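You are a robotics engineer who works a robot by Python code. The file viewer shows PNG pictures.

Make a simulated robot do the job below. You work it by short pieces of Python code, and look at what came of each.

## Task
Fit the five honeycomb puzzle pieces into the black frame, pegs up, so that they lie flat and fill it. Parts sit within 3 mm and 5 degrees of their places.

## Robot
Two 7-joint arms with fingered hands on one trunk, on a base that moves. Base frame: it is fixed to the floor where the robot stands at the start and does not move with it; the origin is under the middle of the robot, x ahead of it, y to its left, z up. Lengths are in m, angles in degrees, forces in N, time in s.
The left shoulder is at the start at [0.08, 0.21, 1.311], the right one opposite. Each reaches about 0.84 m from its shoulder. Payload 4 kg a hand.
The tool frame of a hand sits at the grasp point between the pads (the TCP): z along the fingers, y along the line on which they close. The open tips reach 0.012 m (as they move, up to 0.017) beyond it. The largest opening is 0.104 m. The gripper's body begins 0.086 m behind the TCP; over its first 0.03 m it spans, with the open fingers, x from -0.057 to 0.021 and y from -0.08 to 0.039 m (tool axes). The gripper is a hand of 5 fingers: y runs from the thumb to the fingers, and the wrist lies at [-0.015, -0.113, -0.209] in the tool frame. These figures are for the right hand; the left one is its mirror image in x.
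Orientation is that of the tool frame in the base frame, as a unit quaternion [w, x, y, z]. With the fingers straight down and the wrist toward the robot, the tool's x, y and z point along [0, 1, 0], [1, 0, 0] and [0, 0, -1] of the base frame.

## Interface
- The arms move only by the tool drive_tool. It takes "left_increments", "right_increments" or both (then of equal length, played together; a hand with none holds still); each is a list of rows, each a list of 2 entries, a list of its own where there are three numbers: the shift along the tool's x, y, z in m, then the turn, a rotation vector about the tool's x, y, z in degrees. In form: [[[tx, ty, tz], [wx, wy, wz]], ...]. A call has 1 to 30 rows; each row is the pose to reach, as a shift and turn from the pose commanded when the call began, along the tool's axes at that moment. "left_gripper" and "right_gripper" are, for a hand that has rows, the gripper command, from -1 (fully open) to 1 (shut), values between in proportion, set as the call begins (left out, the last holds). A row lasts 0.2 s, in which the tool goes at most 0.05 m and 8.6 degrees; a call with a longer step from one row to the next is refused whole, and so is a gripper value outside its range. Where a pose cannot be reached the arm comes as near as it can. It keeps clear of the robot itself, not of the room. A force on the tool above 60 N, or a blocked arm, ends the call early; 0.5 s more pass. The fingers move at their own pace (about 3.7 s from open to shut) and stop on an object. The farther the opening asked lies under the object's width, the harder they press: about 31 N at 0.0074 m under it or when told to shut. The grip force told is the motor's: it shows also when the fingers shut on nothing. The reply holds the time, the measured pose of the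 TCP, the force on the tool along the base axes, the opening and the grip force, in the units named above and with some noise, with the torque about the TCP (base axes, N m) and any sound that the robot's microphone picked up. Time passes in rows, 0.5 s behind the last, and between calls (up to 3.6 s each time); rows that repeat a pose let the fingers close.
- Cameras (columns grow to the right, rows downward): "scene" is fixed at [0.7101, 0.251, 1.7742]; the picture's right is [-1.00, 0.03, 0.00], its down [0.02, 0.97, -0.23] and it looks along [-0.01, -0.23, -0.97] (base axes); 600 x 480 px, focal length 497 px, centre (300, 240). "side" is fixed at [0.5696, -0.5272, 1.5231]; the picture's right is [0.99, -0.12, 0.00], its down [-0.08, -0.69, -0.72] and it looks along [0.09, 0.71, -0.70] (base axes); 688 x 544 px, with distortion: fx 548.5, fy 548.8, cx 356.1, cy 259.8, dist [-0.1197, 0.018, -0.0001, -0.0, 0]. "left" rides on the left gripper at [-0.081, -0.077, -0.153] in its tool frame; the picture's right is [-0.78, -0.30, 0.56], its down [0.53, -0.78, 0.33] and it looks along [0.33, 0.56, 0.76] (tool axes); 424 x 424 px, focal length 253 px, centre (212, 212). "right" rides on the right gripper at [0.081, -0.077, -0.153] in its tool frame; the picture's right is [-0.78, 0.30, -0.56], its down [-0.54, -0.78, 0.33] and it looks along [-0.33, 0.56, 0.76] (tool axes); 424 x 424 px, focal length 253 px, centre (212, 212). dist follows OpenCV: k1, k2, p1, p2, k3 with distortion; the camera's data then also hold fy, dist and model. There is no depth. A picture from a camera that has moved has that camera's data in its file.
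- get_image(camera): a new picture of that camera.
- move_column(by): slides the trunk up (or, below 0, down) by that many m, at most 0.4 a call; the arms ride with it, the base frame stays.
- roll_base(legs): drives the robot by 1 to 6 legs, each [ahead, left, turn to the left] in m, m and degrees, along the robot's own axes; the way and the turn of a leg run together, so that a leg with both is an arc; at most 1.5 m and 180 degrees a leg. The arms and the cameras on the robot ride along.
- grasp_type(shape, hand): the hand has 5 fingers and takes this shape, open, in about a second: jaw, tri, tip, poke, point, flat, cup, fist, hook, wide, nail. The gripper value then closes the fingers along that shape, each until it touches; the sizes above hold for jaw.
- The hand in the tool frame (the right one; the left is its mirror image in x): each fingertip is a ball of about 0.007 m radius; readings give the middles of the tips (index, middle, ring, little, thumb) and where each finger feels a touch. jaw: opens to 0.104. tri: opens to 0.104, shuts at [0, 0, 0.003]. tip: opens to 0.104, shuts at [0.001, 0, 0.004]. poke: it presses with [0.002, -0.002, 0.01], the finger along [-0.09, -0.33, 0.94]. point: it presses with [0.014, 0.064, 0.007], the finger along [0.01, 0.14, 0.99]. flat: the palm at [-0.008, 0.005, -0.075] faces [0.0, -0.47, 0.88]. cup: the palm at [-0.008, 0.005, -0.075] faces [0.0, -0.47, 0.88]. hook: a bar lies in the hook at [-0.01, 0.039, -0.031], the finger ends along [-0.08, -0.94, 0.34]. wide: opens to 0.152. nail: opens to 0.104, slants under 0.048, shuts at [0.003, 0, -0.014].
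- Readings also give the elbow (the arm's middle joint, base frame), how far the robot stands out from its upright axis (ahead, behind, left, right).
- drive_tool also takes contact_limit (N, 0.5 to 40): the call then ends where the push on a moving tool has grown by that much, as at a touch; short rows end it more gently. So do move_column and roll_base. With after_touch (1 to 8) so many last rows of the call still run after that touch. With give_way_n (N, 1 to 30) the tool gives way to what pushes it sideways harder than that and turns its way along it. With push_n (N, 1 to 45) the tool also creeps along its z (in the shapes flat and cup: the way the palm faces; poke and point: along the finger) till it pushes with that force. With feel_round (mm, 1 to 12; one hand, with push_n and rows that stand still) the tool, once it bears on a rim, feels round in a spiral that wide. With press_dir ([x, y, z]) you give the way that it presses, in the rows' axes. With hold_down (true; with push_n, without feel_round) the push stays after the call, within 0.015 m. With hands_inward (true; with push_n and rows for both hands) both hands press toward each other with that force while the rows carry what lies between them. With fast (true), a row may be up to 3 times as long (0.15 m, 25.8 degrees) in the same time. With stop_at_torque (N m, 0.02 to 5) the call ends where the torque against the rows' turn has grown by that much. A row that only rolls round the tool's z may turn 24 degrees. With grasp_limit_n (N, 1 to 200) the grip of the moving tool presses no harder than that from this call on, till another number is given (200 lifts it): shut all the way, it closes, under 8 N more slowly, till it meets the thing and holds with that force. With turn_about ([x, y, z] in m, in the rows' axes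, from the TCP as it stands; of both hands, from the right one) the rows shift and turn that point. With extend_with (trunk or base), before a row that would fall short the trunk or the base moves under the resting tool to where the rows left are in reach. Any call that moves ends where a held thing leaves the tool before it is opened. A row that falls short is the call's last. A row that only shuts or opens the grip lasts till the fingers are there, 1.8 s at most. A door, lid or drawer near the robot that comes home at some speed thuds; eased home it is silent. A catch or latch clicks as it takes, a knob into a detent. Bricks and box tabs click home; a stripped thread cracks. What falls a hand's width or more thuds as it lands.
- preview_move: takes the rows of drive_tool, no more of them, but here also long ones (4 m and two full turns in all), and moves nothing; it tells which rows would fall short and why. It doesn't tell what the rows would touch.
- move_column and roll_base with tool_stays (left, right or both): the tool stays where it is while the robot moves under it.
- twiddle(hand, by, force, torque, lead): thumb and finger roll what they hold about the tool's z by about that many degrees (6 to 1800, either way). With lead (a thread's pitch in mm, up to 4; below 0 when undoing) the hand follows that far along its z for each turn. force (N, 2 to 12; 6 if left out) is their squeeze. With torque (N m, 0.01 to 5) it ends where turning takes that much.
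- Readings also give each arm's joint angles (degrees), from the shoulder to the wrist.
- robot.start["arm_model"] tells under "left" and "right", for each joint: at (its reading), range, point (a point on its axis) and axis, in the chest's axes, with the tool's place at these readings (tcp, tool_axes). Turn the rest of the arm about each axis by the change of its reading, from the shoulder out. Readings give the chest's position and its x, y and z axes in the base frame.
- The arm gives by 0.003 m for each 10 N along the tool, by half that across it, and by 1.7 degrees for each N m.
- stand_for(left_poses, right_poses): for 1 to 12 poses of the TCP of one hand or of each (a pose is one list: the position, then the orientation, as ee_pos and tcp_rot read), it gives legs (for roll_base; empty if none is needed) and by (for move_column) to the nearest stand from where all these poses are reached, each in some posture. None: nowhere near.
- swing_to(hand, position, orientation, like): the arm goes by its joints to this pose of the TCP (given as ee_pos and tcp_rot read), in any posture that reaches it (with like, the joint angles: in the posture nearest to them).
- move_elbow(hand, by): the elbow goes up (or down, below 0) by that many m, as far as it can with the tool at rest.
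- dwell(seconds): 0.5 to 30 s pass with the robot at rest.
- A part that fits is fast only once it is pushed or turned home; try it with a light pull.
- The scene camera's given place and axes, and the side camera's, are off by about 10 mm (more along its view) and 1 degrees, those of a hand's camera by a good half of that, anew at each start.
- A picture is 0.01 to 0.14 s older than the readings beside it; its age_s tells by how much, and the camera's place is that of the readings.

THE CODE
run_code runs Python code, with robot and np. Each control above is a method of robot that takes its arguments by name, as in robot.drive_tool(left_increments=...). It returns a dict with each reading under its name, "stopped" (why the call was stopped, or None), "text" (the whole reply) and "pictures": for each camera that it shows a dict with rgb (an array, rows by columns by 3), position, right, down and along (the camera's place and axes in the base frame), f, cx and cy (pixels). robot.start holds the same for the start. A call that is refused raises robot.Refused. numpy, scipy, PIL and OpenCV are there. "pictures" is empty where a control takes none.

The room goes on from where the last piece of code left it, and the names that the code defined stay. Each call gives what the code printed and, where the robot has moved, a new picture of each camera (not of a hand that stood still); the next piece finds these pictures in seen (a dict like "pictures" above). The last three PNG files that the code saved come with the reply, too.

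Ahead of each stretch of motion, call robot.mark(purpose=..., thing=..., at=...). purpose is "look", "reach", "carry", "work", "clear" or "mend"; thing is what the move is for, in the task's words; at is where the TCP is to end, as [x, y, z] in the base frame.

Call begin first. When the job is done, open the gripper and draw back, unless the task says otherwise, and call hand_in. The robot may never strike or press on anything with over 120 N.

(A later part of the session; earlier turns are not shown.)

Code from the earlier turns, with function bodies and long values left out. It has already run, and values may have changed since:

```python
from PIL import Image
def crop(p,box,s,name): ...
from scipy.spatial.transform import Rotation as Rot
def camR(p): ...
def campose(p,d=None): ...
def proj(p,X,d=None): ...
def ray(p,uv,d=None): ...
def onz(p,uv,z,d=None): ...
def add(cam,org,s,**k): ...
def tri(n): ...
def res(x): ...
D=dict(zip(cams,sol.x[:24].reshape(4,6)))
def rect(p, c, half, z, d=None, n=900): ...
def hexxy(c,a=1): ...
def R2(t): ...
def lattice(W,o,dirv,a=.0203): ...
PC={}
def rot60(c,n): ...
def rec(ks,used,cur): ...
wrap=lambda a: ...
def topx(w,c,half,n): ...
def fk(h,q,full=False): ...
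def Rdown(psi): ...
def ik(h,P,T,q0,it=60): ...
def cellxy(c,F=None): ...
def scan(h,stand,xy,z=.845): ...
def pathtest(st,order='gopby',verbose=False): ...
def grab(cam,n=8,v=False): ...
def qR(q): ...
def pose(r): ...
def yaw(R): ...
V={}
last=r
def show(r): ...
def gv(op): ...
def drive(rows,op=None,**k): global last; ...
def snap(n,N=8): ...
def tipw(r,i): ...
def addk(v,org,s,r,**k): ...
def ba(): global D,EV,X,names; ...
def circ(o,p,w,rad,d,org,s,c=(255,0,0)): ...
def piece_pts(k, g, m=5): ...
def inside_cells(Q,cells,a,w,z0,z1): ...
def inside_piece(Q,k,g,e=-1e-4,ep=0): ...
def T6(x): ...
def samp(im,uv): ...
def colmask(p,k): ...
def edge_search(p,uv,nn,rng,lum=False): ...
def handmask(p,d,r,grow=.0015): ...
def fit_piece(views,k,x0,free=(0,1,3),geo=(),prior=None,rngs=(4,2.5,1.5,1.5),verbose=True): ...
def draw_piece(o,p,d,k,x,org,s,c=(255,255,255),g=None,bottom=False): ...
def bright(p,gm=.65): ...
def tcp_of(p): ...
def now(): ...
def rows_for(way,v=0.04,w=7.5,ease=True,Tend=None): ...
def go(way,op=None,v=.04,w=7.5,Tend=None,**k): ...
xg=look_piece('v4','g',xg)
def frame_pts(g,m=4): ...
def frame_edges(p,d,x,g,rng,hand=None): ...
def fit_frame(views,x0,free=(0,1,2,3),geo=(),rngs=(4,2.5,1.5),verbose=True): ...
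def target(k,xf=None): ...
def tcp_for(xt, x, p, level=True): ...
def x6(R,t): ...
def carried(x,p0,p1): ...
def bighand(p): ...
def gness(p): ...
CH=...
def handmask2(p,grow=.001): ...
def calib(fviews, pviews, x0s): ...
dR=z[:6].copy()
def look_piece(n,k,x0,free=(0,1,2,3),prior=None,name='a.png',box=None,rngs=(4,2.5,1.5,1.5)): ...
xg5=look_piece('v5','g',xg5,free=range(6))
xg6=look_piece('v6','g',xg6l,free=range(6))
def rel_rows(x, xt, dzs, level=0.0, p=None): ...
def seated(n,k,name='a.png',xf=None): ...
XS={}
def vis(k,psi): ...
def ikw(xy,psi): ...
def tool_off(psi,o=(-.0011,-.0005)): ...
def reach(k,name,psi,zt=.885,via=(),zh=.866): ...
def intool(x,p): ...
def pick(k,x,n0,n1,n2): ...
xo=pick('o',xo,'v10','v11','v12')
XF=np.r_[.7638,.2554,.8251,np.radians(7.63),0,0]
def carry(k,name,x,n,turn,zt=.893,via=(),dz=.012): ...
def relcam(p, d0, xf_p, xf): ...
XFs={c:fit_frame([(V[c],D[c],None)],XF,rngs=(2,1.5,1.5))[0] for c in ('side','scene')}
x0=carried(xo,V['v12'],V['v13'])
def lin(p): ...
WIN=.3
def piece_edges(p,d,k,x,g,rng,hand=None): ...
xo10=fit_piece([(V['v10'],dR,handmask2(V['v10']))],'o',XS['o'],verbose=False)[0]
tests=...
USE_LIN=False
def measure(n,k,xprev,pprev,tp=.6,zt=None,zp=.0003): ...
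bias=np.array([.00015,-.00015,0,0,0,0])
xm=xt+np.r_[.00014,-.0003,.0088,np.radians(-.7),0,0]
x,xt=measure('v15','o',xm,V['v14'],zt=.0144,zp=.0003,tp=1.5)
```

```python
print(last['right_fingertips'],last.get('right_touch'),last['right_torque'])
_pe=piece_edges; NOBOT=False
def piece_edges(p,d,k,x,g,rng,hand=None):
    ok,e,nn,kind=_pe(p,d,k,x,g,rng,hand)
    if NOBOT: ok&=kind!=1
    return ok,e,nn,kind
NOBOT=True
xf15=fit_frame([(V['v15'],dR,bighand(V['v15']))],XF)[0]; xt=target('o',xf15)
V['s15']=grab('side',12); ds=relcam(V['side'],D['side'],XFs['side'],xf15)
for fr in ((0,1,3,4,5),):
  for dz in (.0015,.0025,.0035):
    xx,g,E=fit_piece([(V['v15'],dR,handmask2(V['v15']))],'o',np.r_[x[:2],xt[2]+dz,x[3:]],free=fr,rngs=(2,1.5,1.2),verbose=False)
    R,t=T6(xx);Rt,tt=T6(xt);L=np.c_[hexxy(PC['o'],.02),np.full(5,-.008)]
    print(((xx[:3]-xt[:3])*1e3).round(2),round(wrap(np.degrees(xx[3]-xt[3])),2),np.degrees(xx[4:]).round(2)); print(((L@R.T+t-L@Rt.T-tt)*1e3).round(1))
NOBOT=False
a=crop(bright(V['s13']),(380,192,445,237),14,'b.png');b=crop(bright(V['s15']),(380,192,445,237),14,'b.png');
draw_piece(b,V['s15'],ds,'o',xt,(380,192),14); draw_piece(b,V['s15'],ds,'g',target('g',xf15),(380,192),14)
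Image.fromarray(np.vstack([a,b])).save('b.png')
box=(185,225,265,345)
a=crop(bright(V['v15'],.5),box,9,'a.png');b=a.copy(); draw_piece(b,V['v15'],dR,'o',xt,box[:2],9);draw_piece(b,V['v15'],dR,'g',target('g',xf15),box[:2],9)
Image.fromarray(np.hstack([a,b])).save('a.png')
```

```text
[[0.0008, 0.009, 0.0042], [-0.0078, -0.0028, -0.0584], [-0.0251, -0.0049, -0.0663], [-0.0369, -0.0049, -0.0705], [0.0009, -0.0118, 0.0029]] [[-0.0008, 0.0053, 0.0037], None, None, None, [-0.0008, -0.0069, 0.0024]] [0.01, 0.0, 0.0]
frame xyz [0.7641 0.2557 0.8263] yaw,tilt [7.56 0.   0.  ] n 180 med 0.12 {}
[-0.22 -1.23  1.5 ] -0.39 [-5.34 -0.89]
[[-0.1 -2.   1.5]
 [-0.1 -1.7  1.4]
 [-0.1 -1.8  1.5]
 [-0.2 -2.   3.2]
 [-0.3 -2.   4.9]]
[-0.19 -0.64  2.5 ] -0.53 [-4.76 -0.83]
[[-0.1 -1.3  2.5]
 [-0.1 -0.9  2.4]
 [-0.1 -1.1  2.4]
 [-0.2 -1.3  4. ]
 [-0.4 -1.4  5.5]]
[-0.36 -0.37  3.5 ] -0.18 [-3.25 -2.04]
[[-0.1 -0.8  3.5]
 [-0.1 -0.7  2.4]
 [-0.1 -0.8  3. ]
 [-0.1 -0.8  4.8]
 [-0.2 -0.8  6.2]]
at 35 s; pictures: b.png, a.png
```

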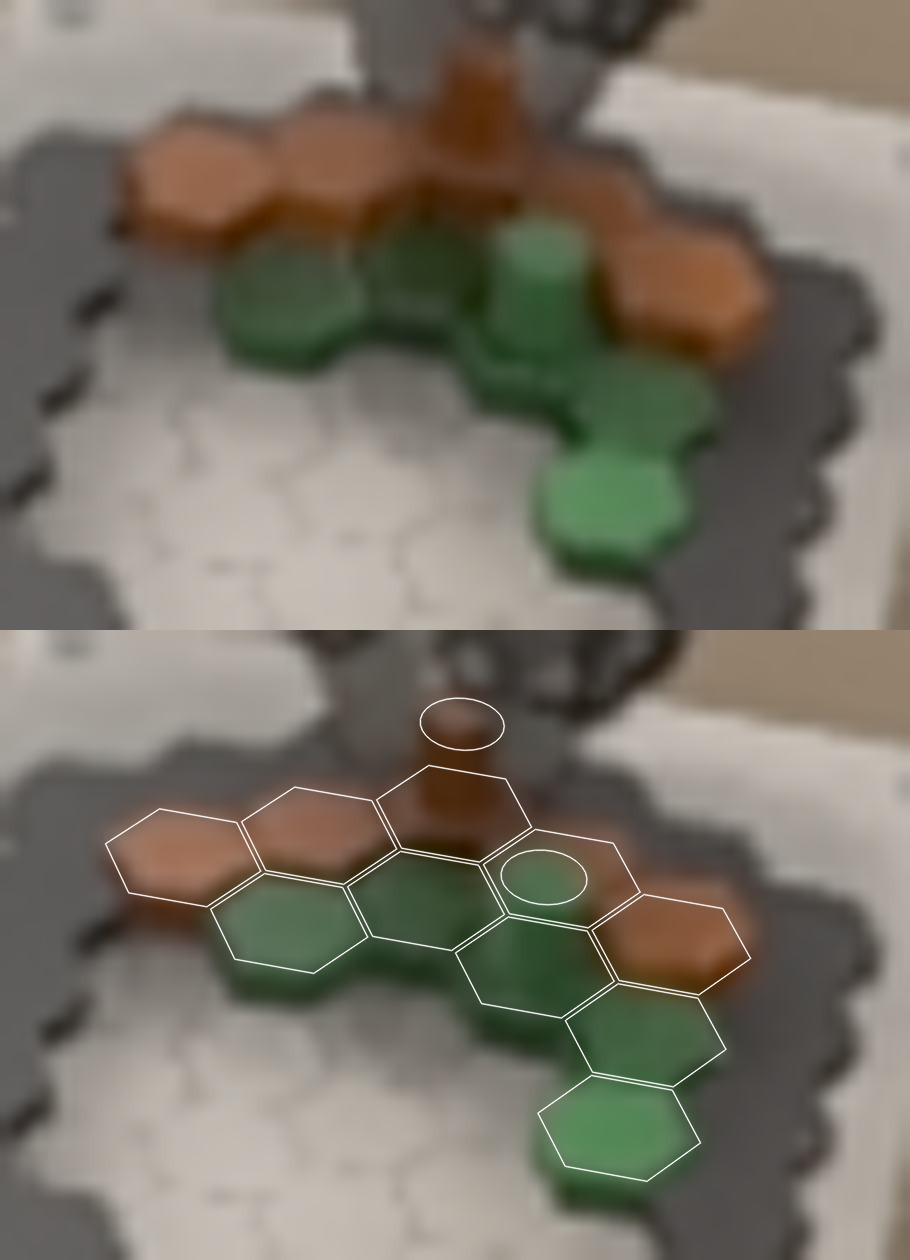

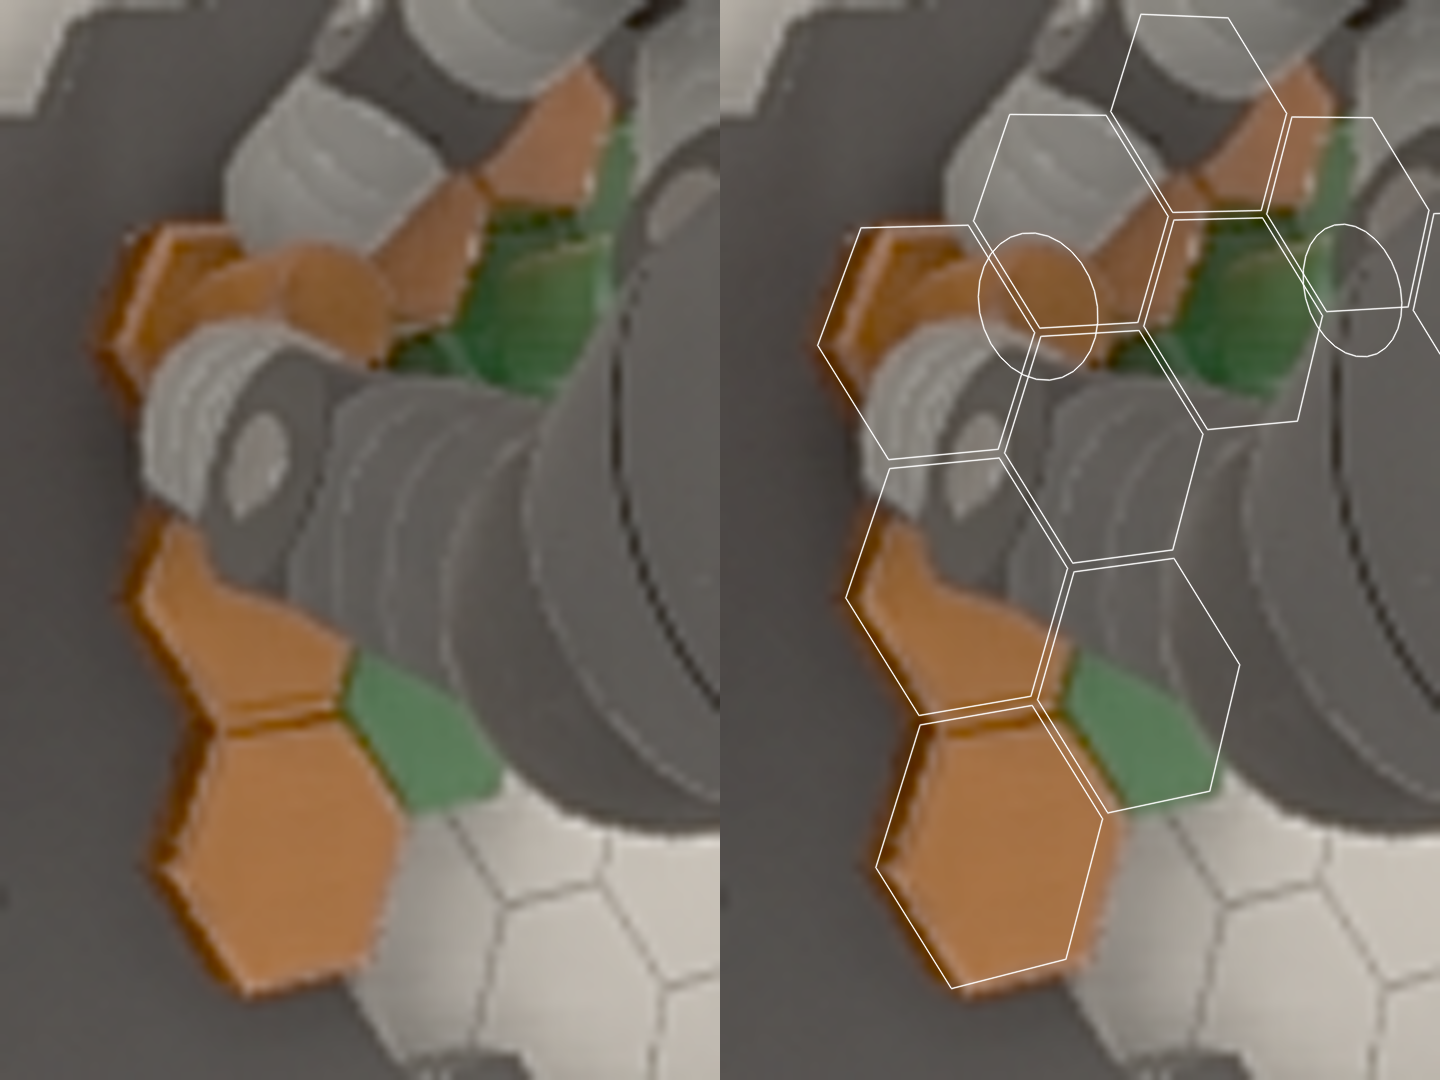

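```python
def pose_rows(x,xs):
    P,R=now(); Rp,tp=T6(x); rows=[]
    for xn in xs:
        Rt,tt=T6(xn); M=Rt@Rp.T; Pn=tt+M@(P-tp)
        rows.append([(R.T@(Pn-P)).tolist(),Rot.from_matrix(R.T@M@R).as_rotvec(degrees=True).tolist()])
    return rows
def e6(*a): return np.r_[np.array(a[:3])*1e-3,np.radians(a[3:])]
xm=xt+e6(-.2,-1.1,1.7,-.4,-5.1,-.9)
robot.mark(purpose='carry',thing='orange puzzle piece',at=[0.7885,0.311,0.847])
drive(pose_rows(xm,[xt+e6(-.1,.3,2.7,-.2,-4.5,-.8),xt+e6(0,.3,3.2,0,-2.4,-.4),xt+e6(0,0,3,0,-.3,0)]),contact_limit=4)
def measure_in(n,k,x0,dzs):
    global NOBOT
    p=V[n] if n in V else snap(n); NOBOT=True
    xf=fit_frame([(p,dR,bighand(p))],XF,verbose=False)[0]; xt=target(k,xf); P,R=tcp_of(p); print('tcp over seat',((P-xt[:3])*1e3).round(2)); out=[]
    for dz in dzs:
        xx,g,E=fit_piece([(p,dR,handmask2(p))],k,xt+x0+[0,0,dz*1e-3,0,0,0],free=(0,1,3,4,5),rngs=(3,2,1.5,1.2),verbose=False)
        R,t=T6(xx);Rt,tt=T6(xt);L=np.c_[hexxy(PC[k],.02),np.full(5,-.008)]; out.append(xx)
        print(((xx[:3]-xt[:3])*1e3).round(2),round(wrap(np.degrees(xx[3]-xt[3])),2),np.degrees(xx[4:]).round(2),'cell z',((L@R.T+t-L@Rt.T-tt)*1e3).round(1)[:,2],'intool',(intool(xx,p)*1e3).round(2))
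    NOBOT=False
    s=grab('side',10); ds=relcam(V['side'],D['side'],XFs['side'],xf); b=crop(bright(s),(370,192,445,255),13,'b.png')
    c=proj(p,xt[:3],dR)[0].astype(int); box=(c[0]-70,c[1]-70,c[0]+60,c[1]+80); a=crop(bright(p,.55),box,7,'a.png')
    for kk in placed+[k]: draw_piece(b,s,ds,kk,target(kk,xf),(370,192),13); draw_piece(a,p,dR,kk,target(kk,xf),box[:2],7)
    Image.fromarray(b).save('b.png'); Image.fromarray(a).save('a.png')
    return out,xt
placed=['g']
outs,xt=measure_in('v16','o',np.zeros(6),(2,3,4))
```

```text
stop None | P [0.7893 0.3113 0.8522] yaw -22.44 z [-0.0211  0.0748 -0.997 ] F [-1.8, 0.7, 2.0] open 0.0078 grip 9.9 q [5.1, 18.3, -50.8, 71.3, -20.0, -75.9, 87.6]
tcp over seat [ 3.27  0.6  19.16]
[ 0.23 -1.66  2.  ] -0.08 [-4.74  0.39] cell z [2.  2.7 2.4 3.3 4.5] intool [-4.34 -1.13 16.99]
[ 0.24 -1.3   3.  ] -0.18 [-3.7   0.16] cell z [3.  3.5 3.2 4.  5. ] intool [-3.94 -1.3  16.02]
[ 0.25 -0.82  4.  ] -0.3 [-2.94  0.18] cell z [4.  4.4 4.2 4.8 5.6] intool [-3.44 -1.52 15.06]
at 36 s; pictures: scene, right, side, b.png, a.png
```

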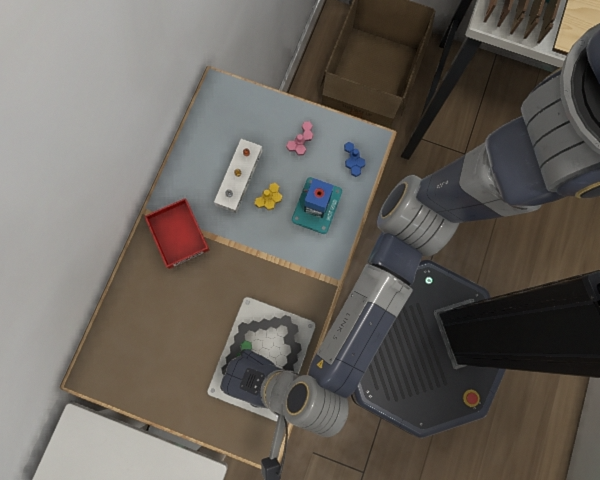

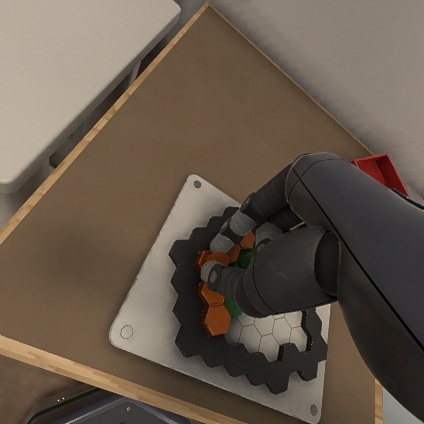

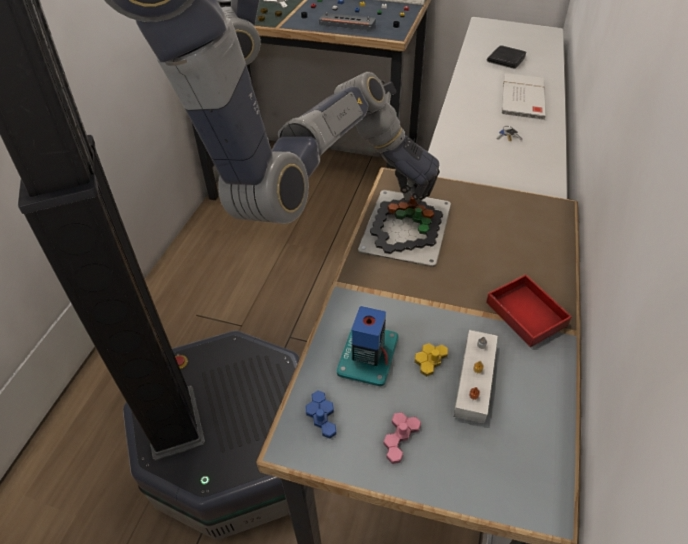

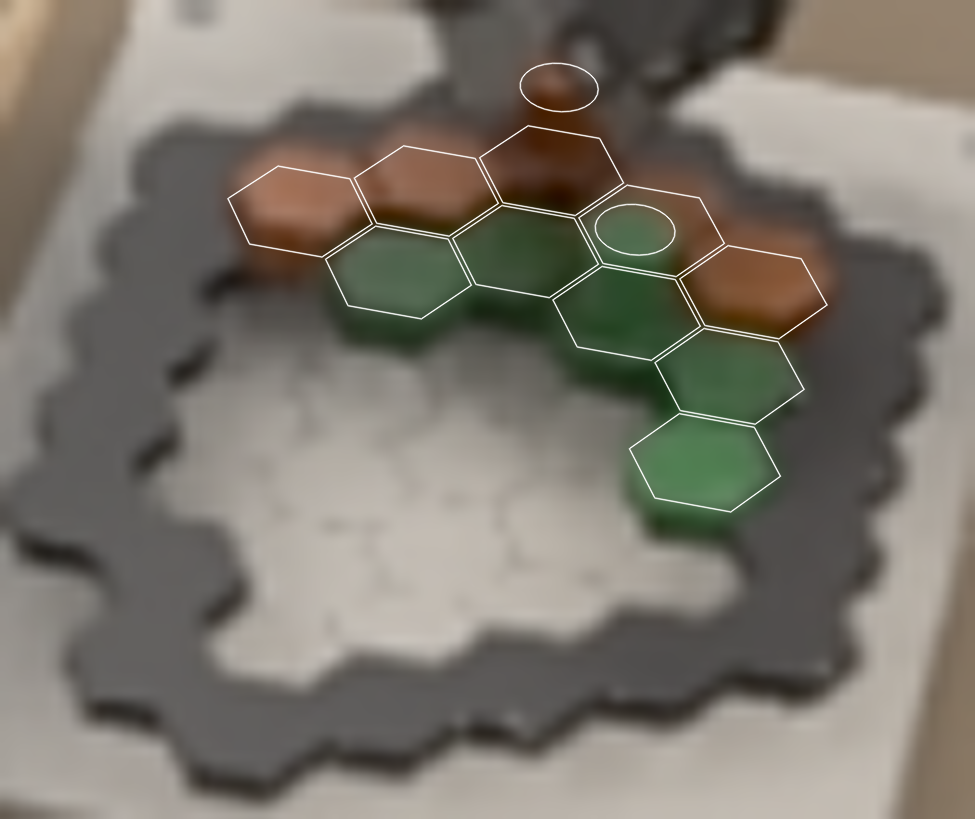

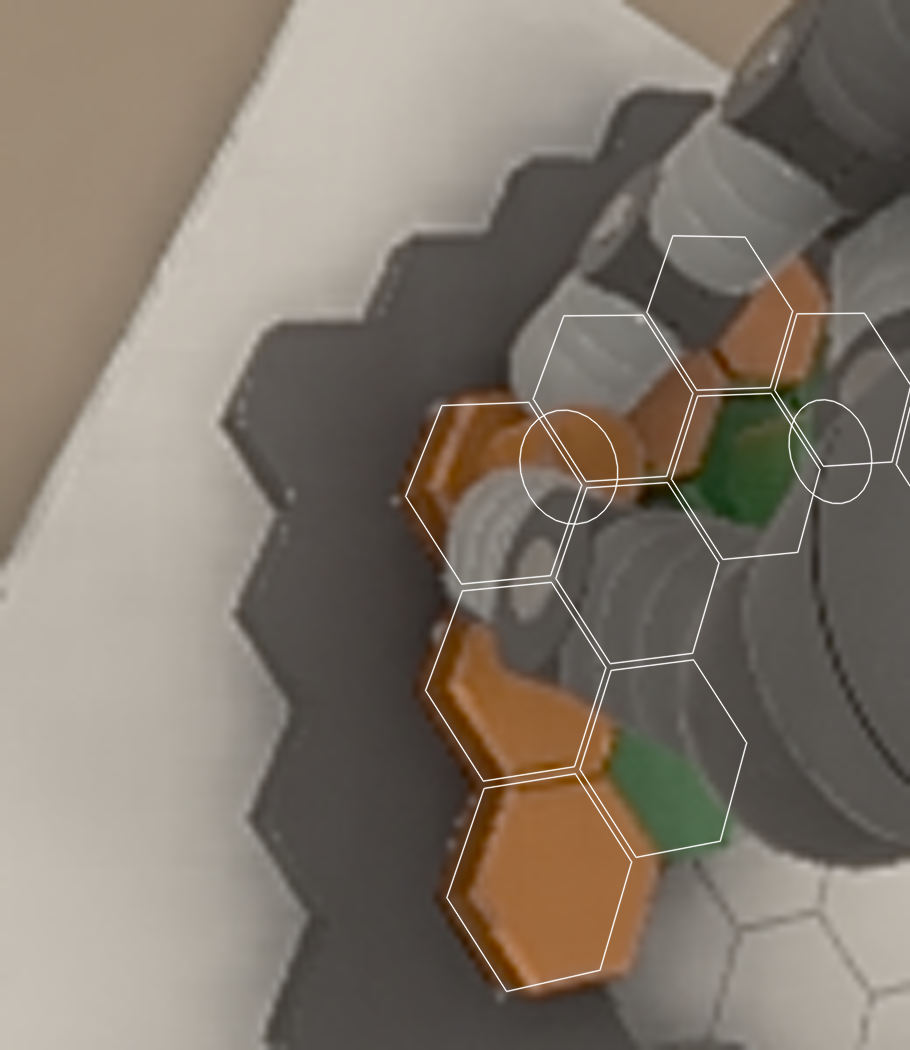

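```python
def shift_rows(ds):
    P,R=now(); return [[(R.T@(np.array(d)*1e-3)).tolist(),[0,0,0]] for d in ds]
drive(shift_rows([(-.3,.5,.9),(-.7,1.7,.8),(-.7,1.8,-.3),(-.7,1.8,-1.5)]),contact_limit=4)
outs,xt=measure_in('v17','o',np.zeros(6),(1,2,3))
```

```text
stop None | P [0.7892 0.3125 0.8498] yaw -22.60 z [-0.021   0.0748 -0.997 ] F [-0.3, -0.9, -0.2] open 0.0079 grip 10.4 q [4.6, 18.6, -50.8, 70.6, -19.9, -75.7, 88.2]
tcp over seat [ 3.07  1.95 16.26]
[0.11 0.55 1.  ] -0.19 [-1.07  2.  ] cell z [1.  2.5 1.7 0.9 0.8] intool [-3.35 -1.46 15.17]
[0.03 1.06 2.  ] 0.07 [-0.31  1.47] cell z [2.  3.  2.5 1.8 1.5] intool [-2.85 -1.77 14.22]
[-0.19  1.6   3.  ] 1.4 [-0.84 -0.92] cell z [3.  2.5 2.7 3.4 3.9] intool [-2.38 -2.24 13.26]
at 37 s; pictures: scene, side, b.png, a.png
```

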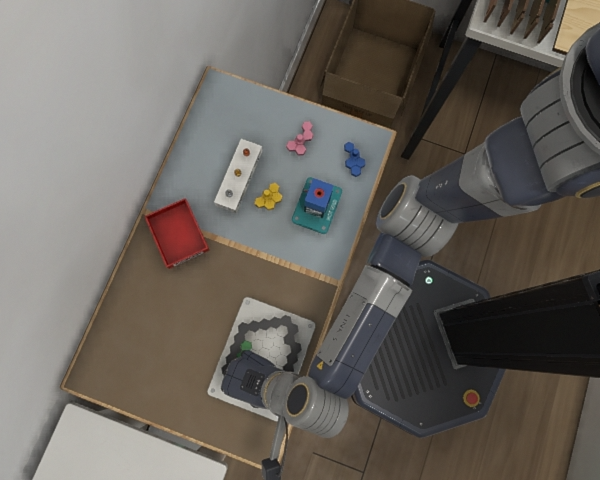

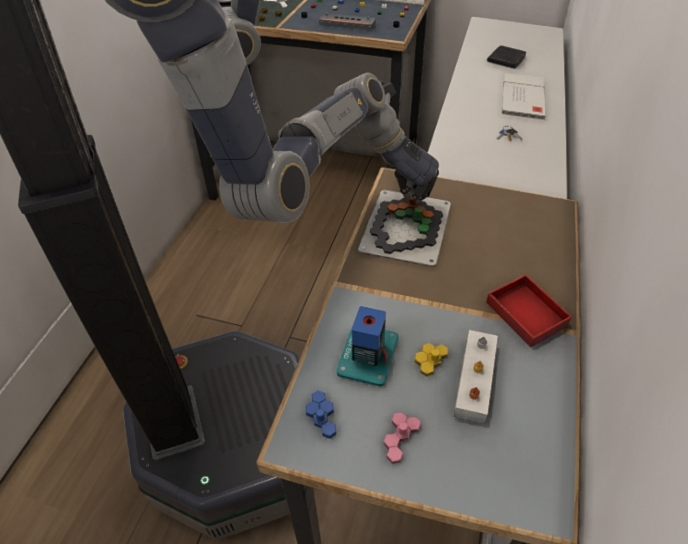

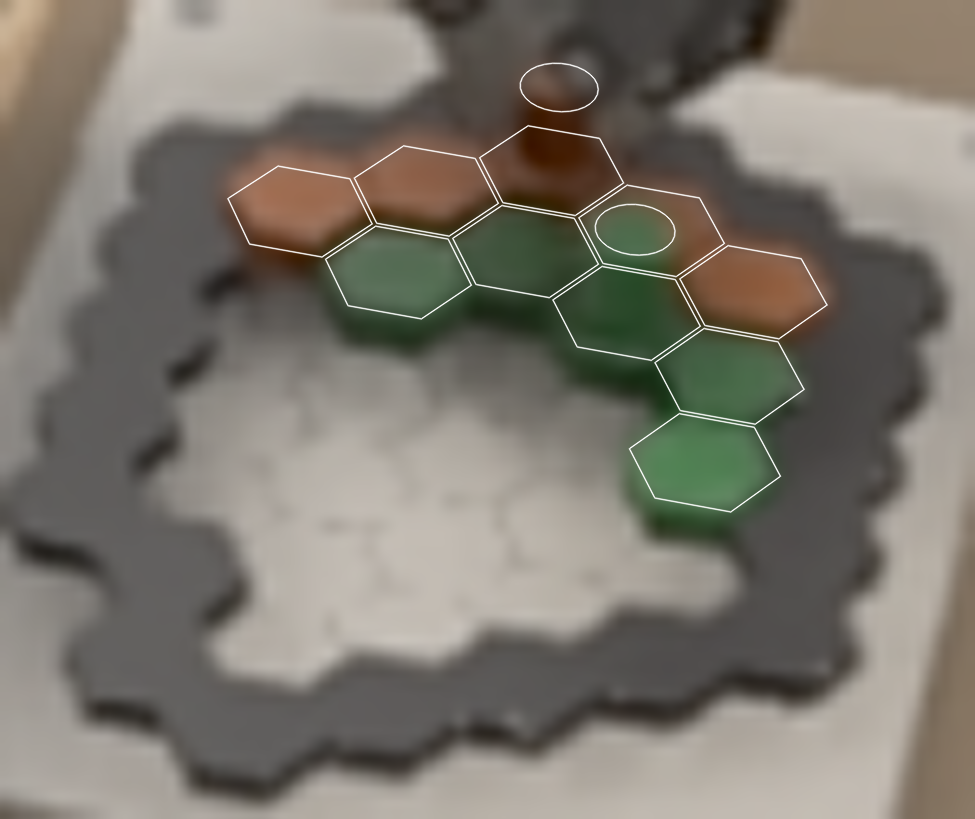

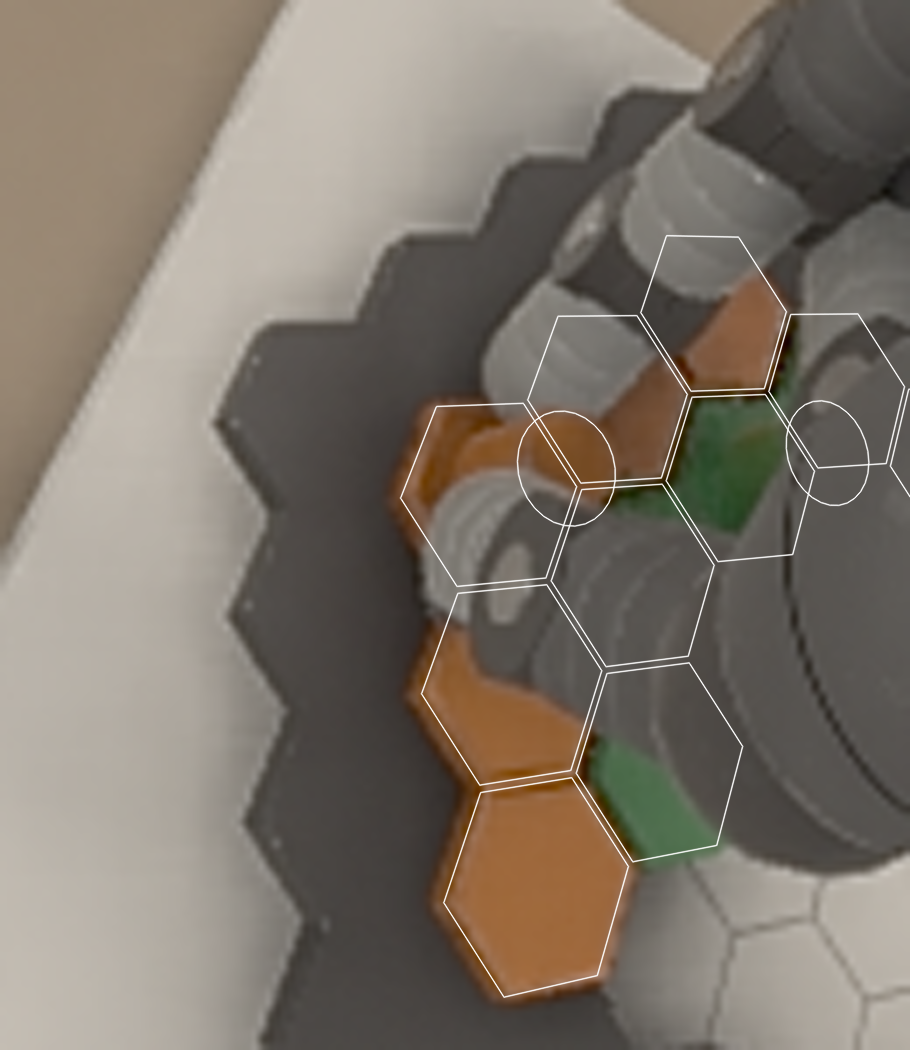

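```python
drive(shift_rows([(0,-.2,-1.1),(0,-.3,-2.0)]),contact_limit=3)
robot.mark(purpose='clear',thing='orange puzzle piece',at=[0.789,0.312,0.88])
drive([[[0,0,0],[0,0,0]]],op=0.024)
snap('v18'); NOBOT=True; seated('v18','o'); NOBOT=False
```

```text
stop None | P [0.7881 0.3124 0.8489] yaw -22.28 z [-0.0207  0.0776 -0.9968] F [-1.5, 1.1, 2.0] open 0.0079 grip 9.8 q [4.7, 18.4, -50.8, 70.5, -20.1, -75.4, 88.2]
stop None | P [0.7898 0.3115 0.848 ] yaw -22.43 z [-0.0233  0.0781 -0.9967] F [0.7, -0.5, 0.3] open 0.0254 grip 0.0 q [4.8, 18.3, -50.8, 70.4, -20.1, -75.3, 88.2]
o xyz [0.7856 0.31   0.8318] yaw,tilt [187.99   0.     0.  ] n 60 med 0.12 {}
  peg foot in tool frame (mm) [-4.01 -1.16 14.04]
  seated ERR mm [-0.29 -0.94  0.  ] yaw 0.48
at 40 s; pictures: scene, right, side, a.png
```

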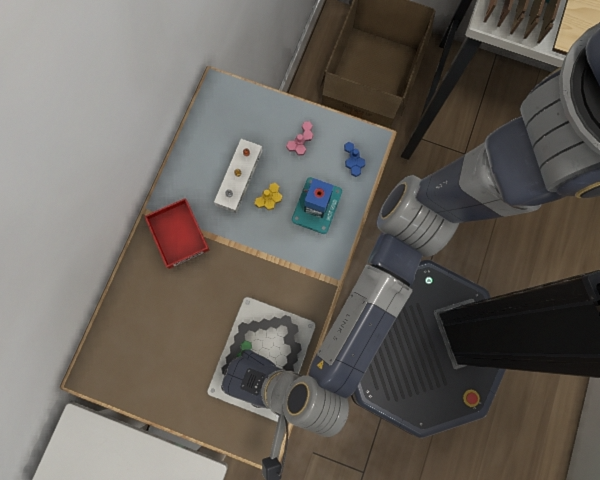

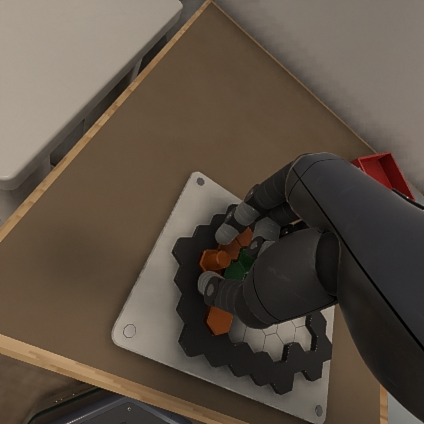

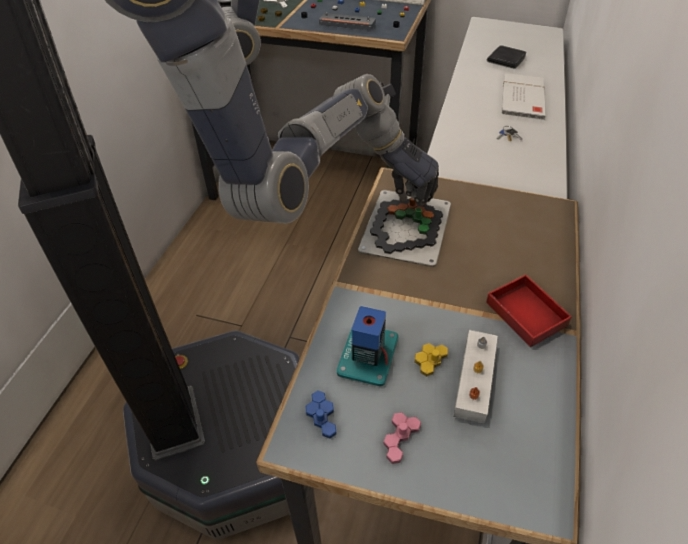

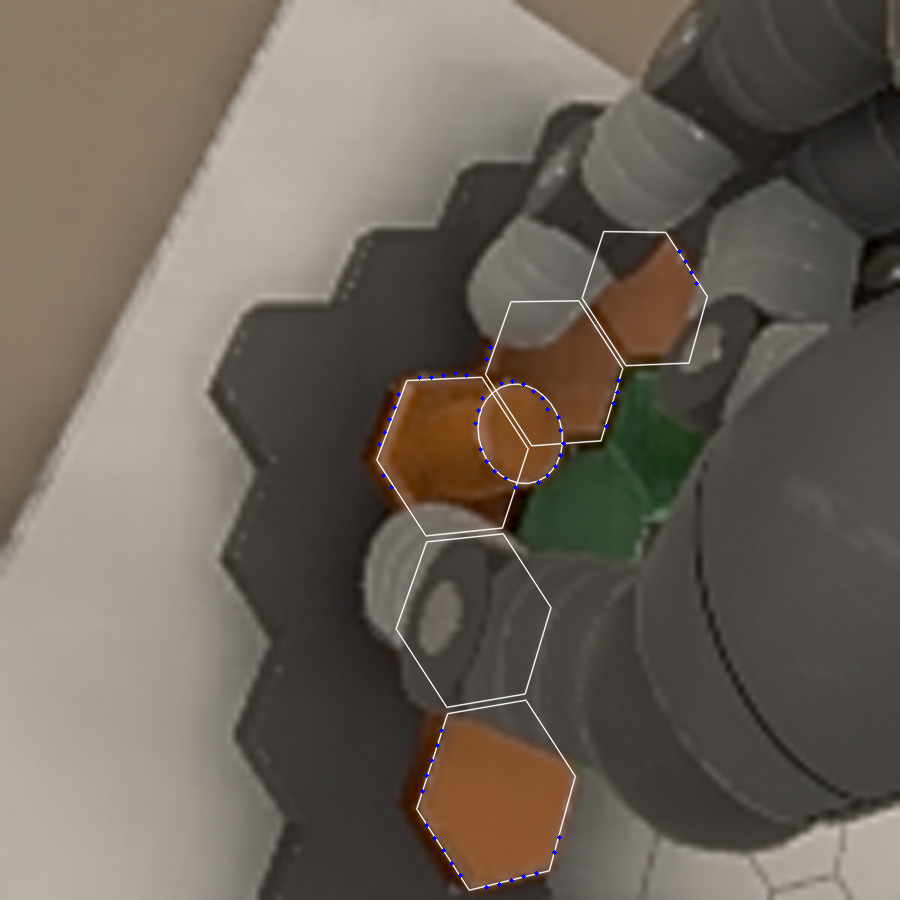

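```python
placed=['g','o']
rows,at=reach('p','pink',-110,zt=.915,via=[(.765,.12,.955,-55),(.715,-.07,.955,-92)])
pv=robot.preview_move(right_increments=rows); print(len(rows),pv['text'][:200])
if pv['text'].startswith('every row'):
    robot.mark(purpose='reach',thing='pink puzzle piece',at=at)
    drive(rows); snap('v19'); xp=look_piece('v19','p',XS['p'],rngs=(6,4,3,2,1.5))
def check_fixed(ks,name='c.png'):
    global NOBOT
    sc=grab('scene',12); sd=grab('side',12); dc=relcam(V['scene'],D['scene'],XFs['scene'],XF); ds=relcam(V['side'],D['side'],XFs['side'],XF)
    a=crop(bright(sc,.8),(217,310,307,405),9,name); b=crop(bright(sd,.8),(365,180,455,275),9,name); NOBOT=True
    for k in ks:
        xt=target(k)
        for vws,fr in (([(sc,dc,None)],(0,1,3)),([(sd,ds,None)],(0,1,3)),([(sc,dc,None),(sd,ds,None)],range(6))):
            xx,g,E=fit_piece(vws,k,xt,free=fr,geo=('w',),rngs=(1.5,1.2,1),verbose=False)
            print(k,((xx[:3]-xt[:3])*1e3).round(2),round(wrap(np.degrees(xx[3]-xt[3])),2),np.degrees(xx[4:]).round(2),[int(e[0].sum()) for e in E])
        draw_piece(a,sc,dc,k,xt,(217,310),9); draw_piece(b,sd,ds,k,xt,(365,180),9)
    NOBOT=False; Image.fromarray(np.hstack([a,b])).save(name); return sc,sd
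_=check_fixed(placed)
```

```text
21 every row is in reach
right fingertips at the last pose, as now bent (base frame): [[0.678, -0.181, 0.864], [0.678, -0.157, 0.917], [0.664, -0.148, 0.926], [0.653, -0.143, 0.931], [0.691, -0.145, 0.86
stop None | P [ 0.6848 -0.1635  0.8675] yaw -109.58 z [ 0.003   0.0056 -1.    ] F [-0.9, 0.2, -0.5] open 0.0255 grip 0.1 q [47.5, 2.2, -8.1, 85.5, -36.3, -85.1, 87.6]
p xyz [ 0.682  -0.1615  0.8287] yaw,tilt [-147.74    0.      0.  ] n 101 med 0.1 {}
  peg foot in tool frame (mm) [-1.08 -1.73 38.78]
g [-0.3  -0.68  0.  ] -0.05 [0. 0.] [101]
g [-1.37 -1.1   0.  ] -1.24 [0. 0.] [46]
g [-0.35 -0.66 -0.42] 0.06 [ 2.18 -0.19] [107, 45]
o [-2.43  8.98  0.  ] 24.65 [0. 0.] [0]
o [0.51 0.31 0.  ] 0.11 [0. 0.] [32]
o [-0.37 -2.33  2.18] 4.62 [0.83 3.96] [2, 36]
at 44 s; pictures: scene, right, side, a.png, c.png
```

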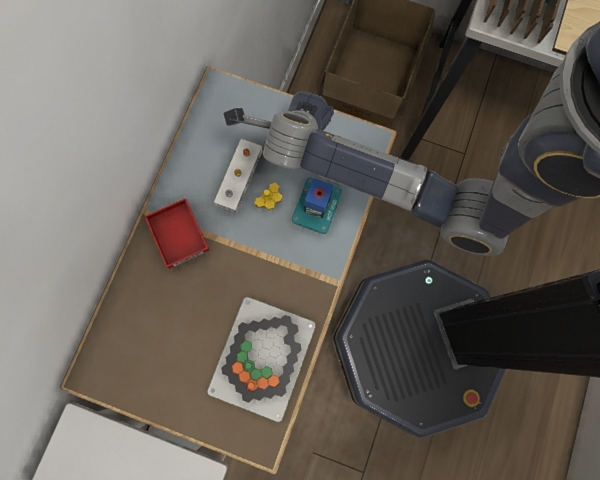

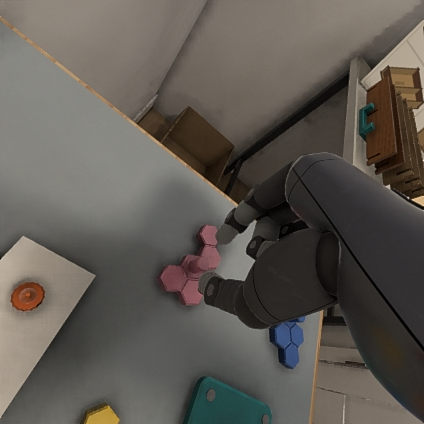

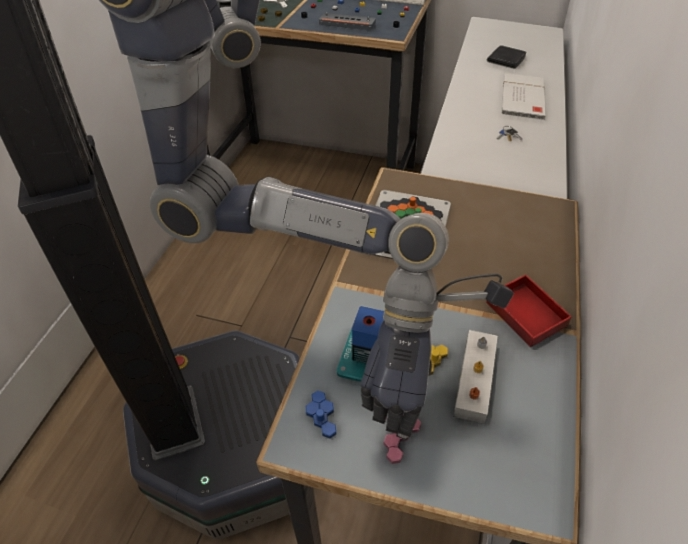

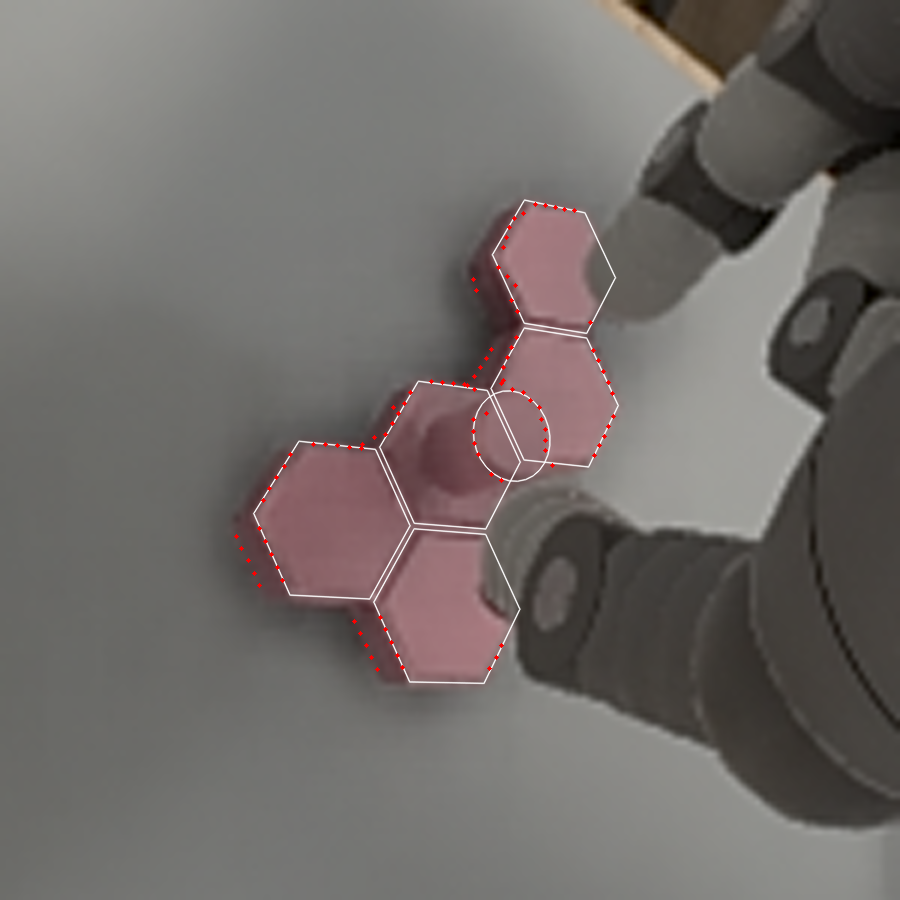

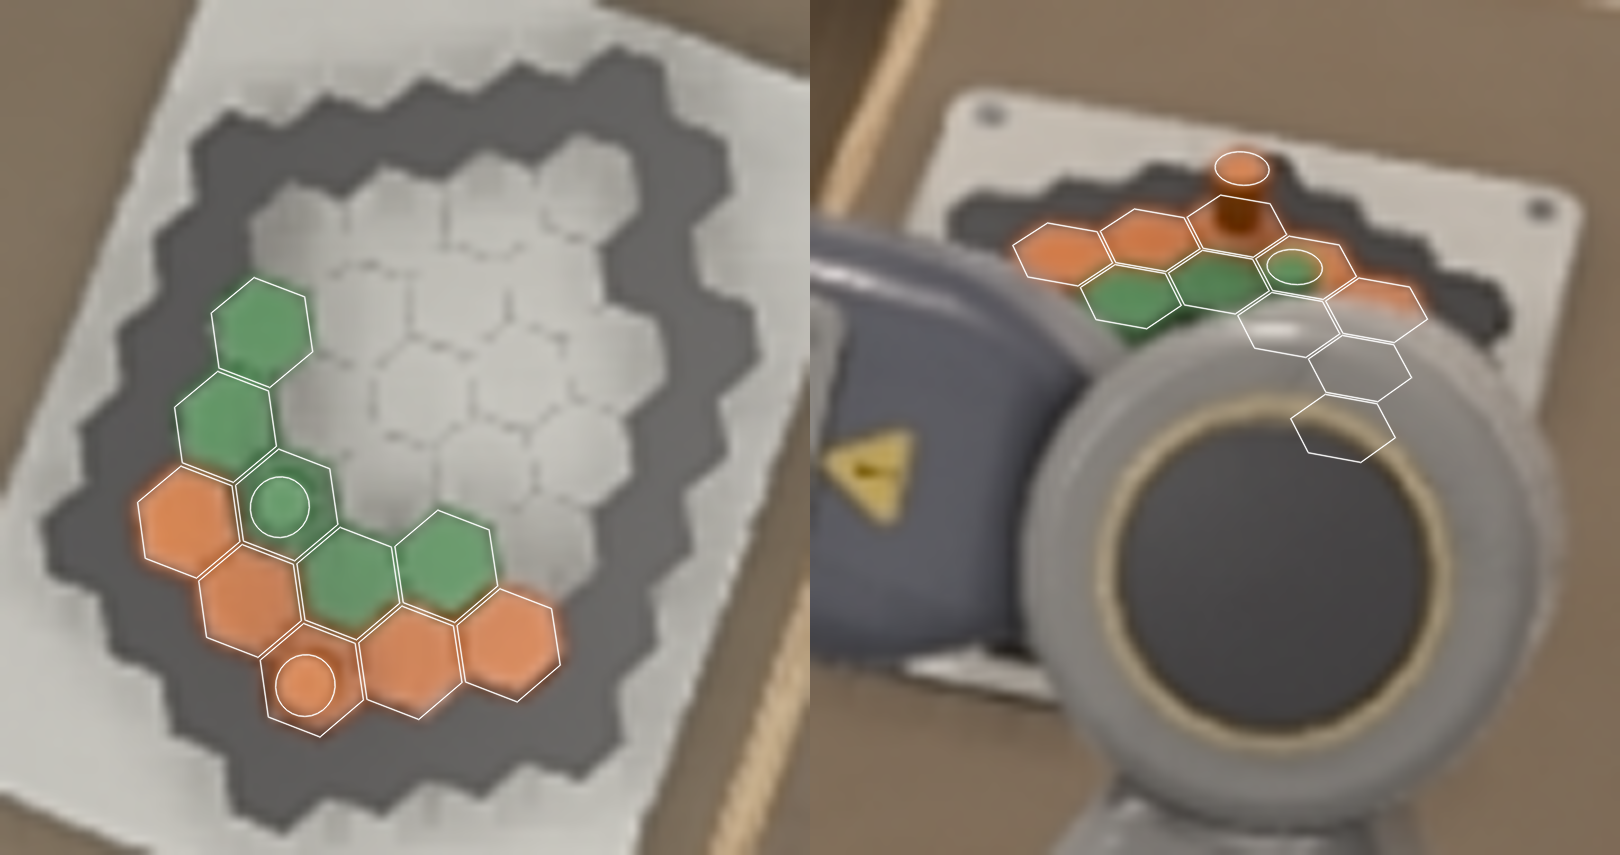

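```python
GP=np.array([-.0014,-.0012,.0149])
xp=pick('p',xp,'v19','v20','v21')
```

```text
stop None | P [ 0.6851 -0.1644  0.8455] yaw -110.04 z [-0.0032  0.0046 -1.    ] F [-0.2, -0.1, -0.4] open 0.0255 grip 0.2 q [47.2, 2.8, -8.0, 80.4, -36.7, -82.3, 90.7]
p xyz [ 0.6847 -0.1624  0.8279] yaw,tilt [-147.6    0.     0. ] n 94 med 0.07 {}
  peg foot in tool frame (mm) [-0.85 -2.08 15.05]
stop None | P [ 0.6869 -0.1631  0.8441] yaw -110.15 z [-0.0052  0.005  -1.    ] F [0.4, 1.3, -0.6] open 0.0097 grip 8.6 q [47.0, 2.9, -8.1, 80.2, -36.7, -82.4, 90.9]
[[0.0007, 0.0085, 0.0032], [-0.0094, -0.0037, -0.0478], [-0.0254, -0.007, -0.0562], [-0.0368, -0.0071, -0.0618], [-0.0005, -0.0131, 0.0027]] [[-0.0008, 0.0035, 0.0043], None, None, None, [-0.0011, -0.007, 0.0038]]
p xyz [ 0.6846 -0.1602  0.8296] yaw,tilt [-144.04   -0.1     0.03] n 89 med 0.12 {}
  peg foot in tool frame (mm) [-1.57 -2.79 14.3 ]
at 47 s; pictures: scene, right, side, b.png, a.png
```

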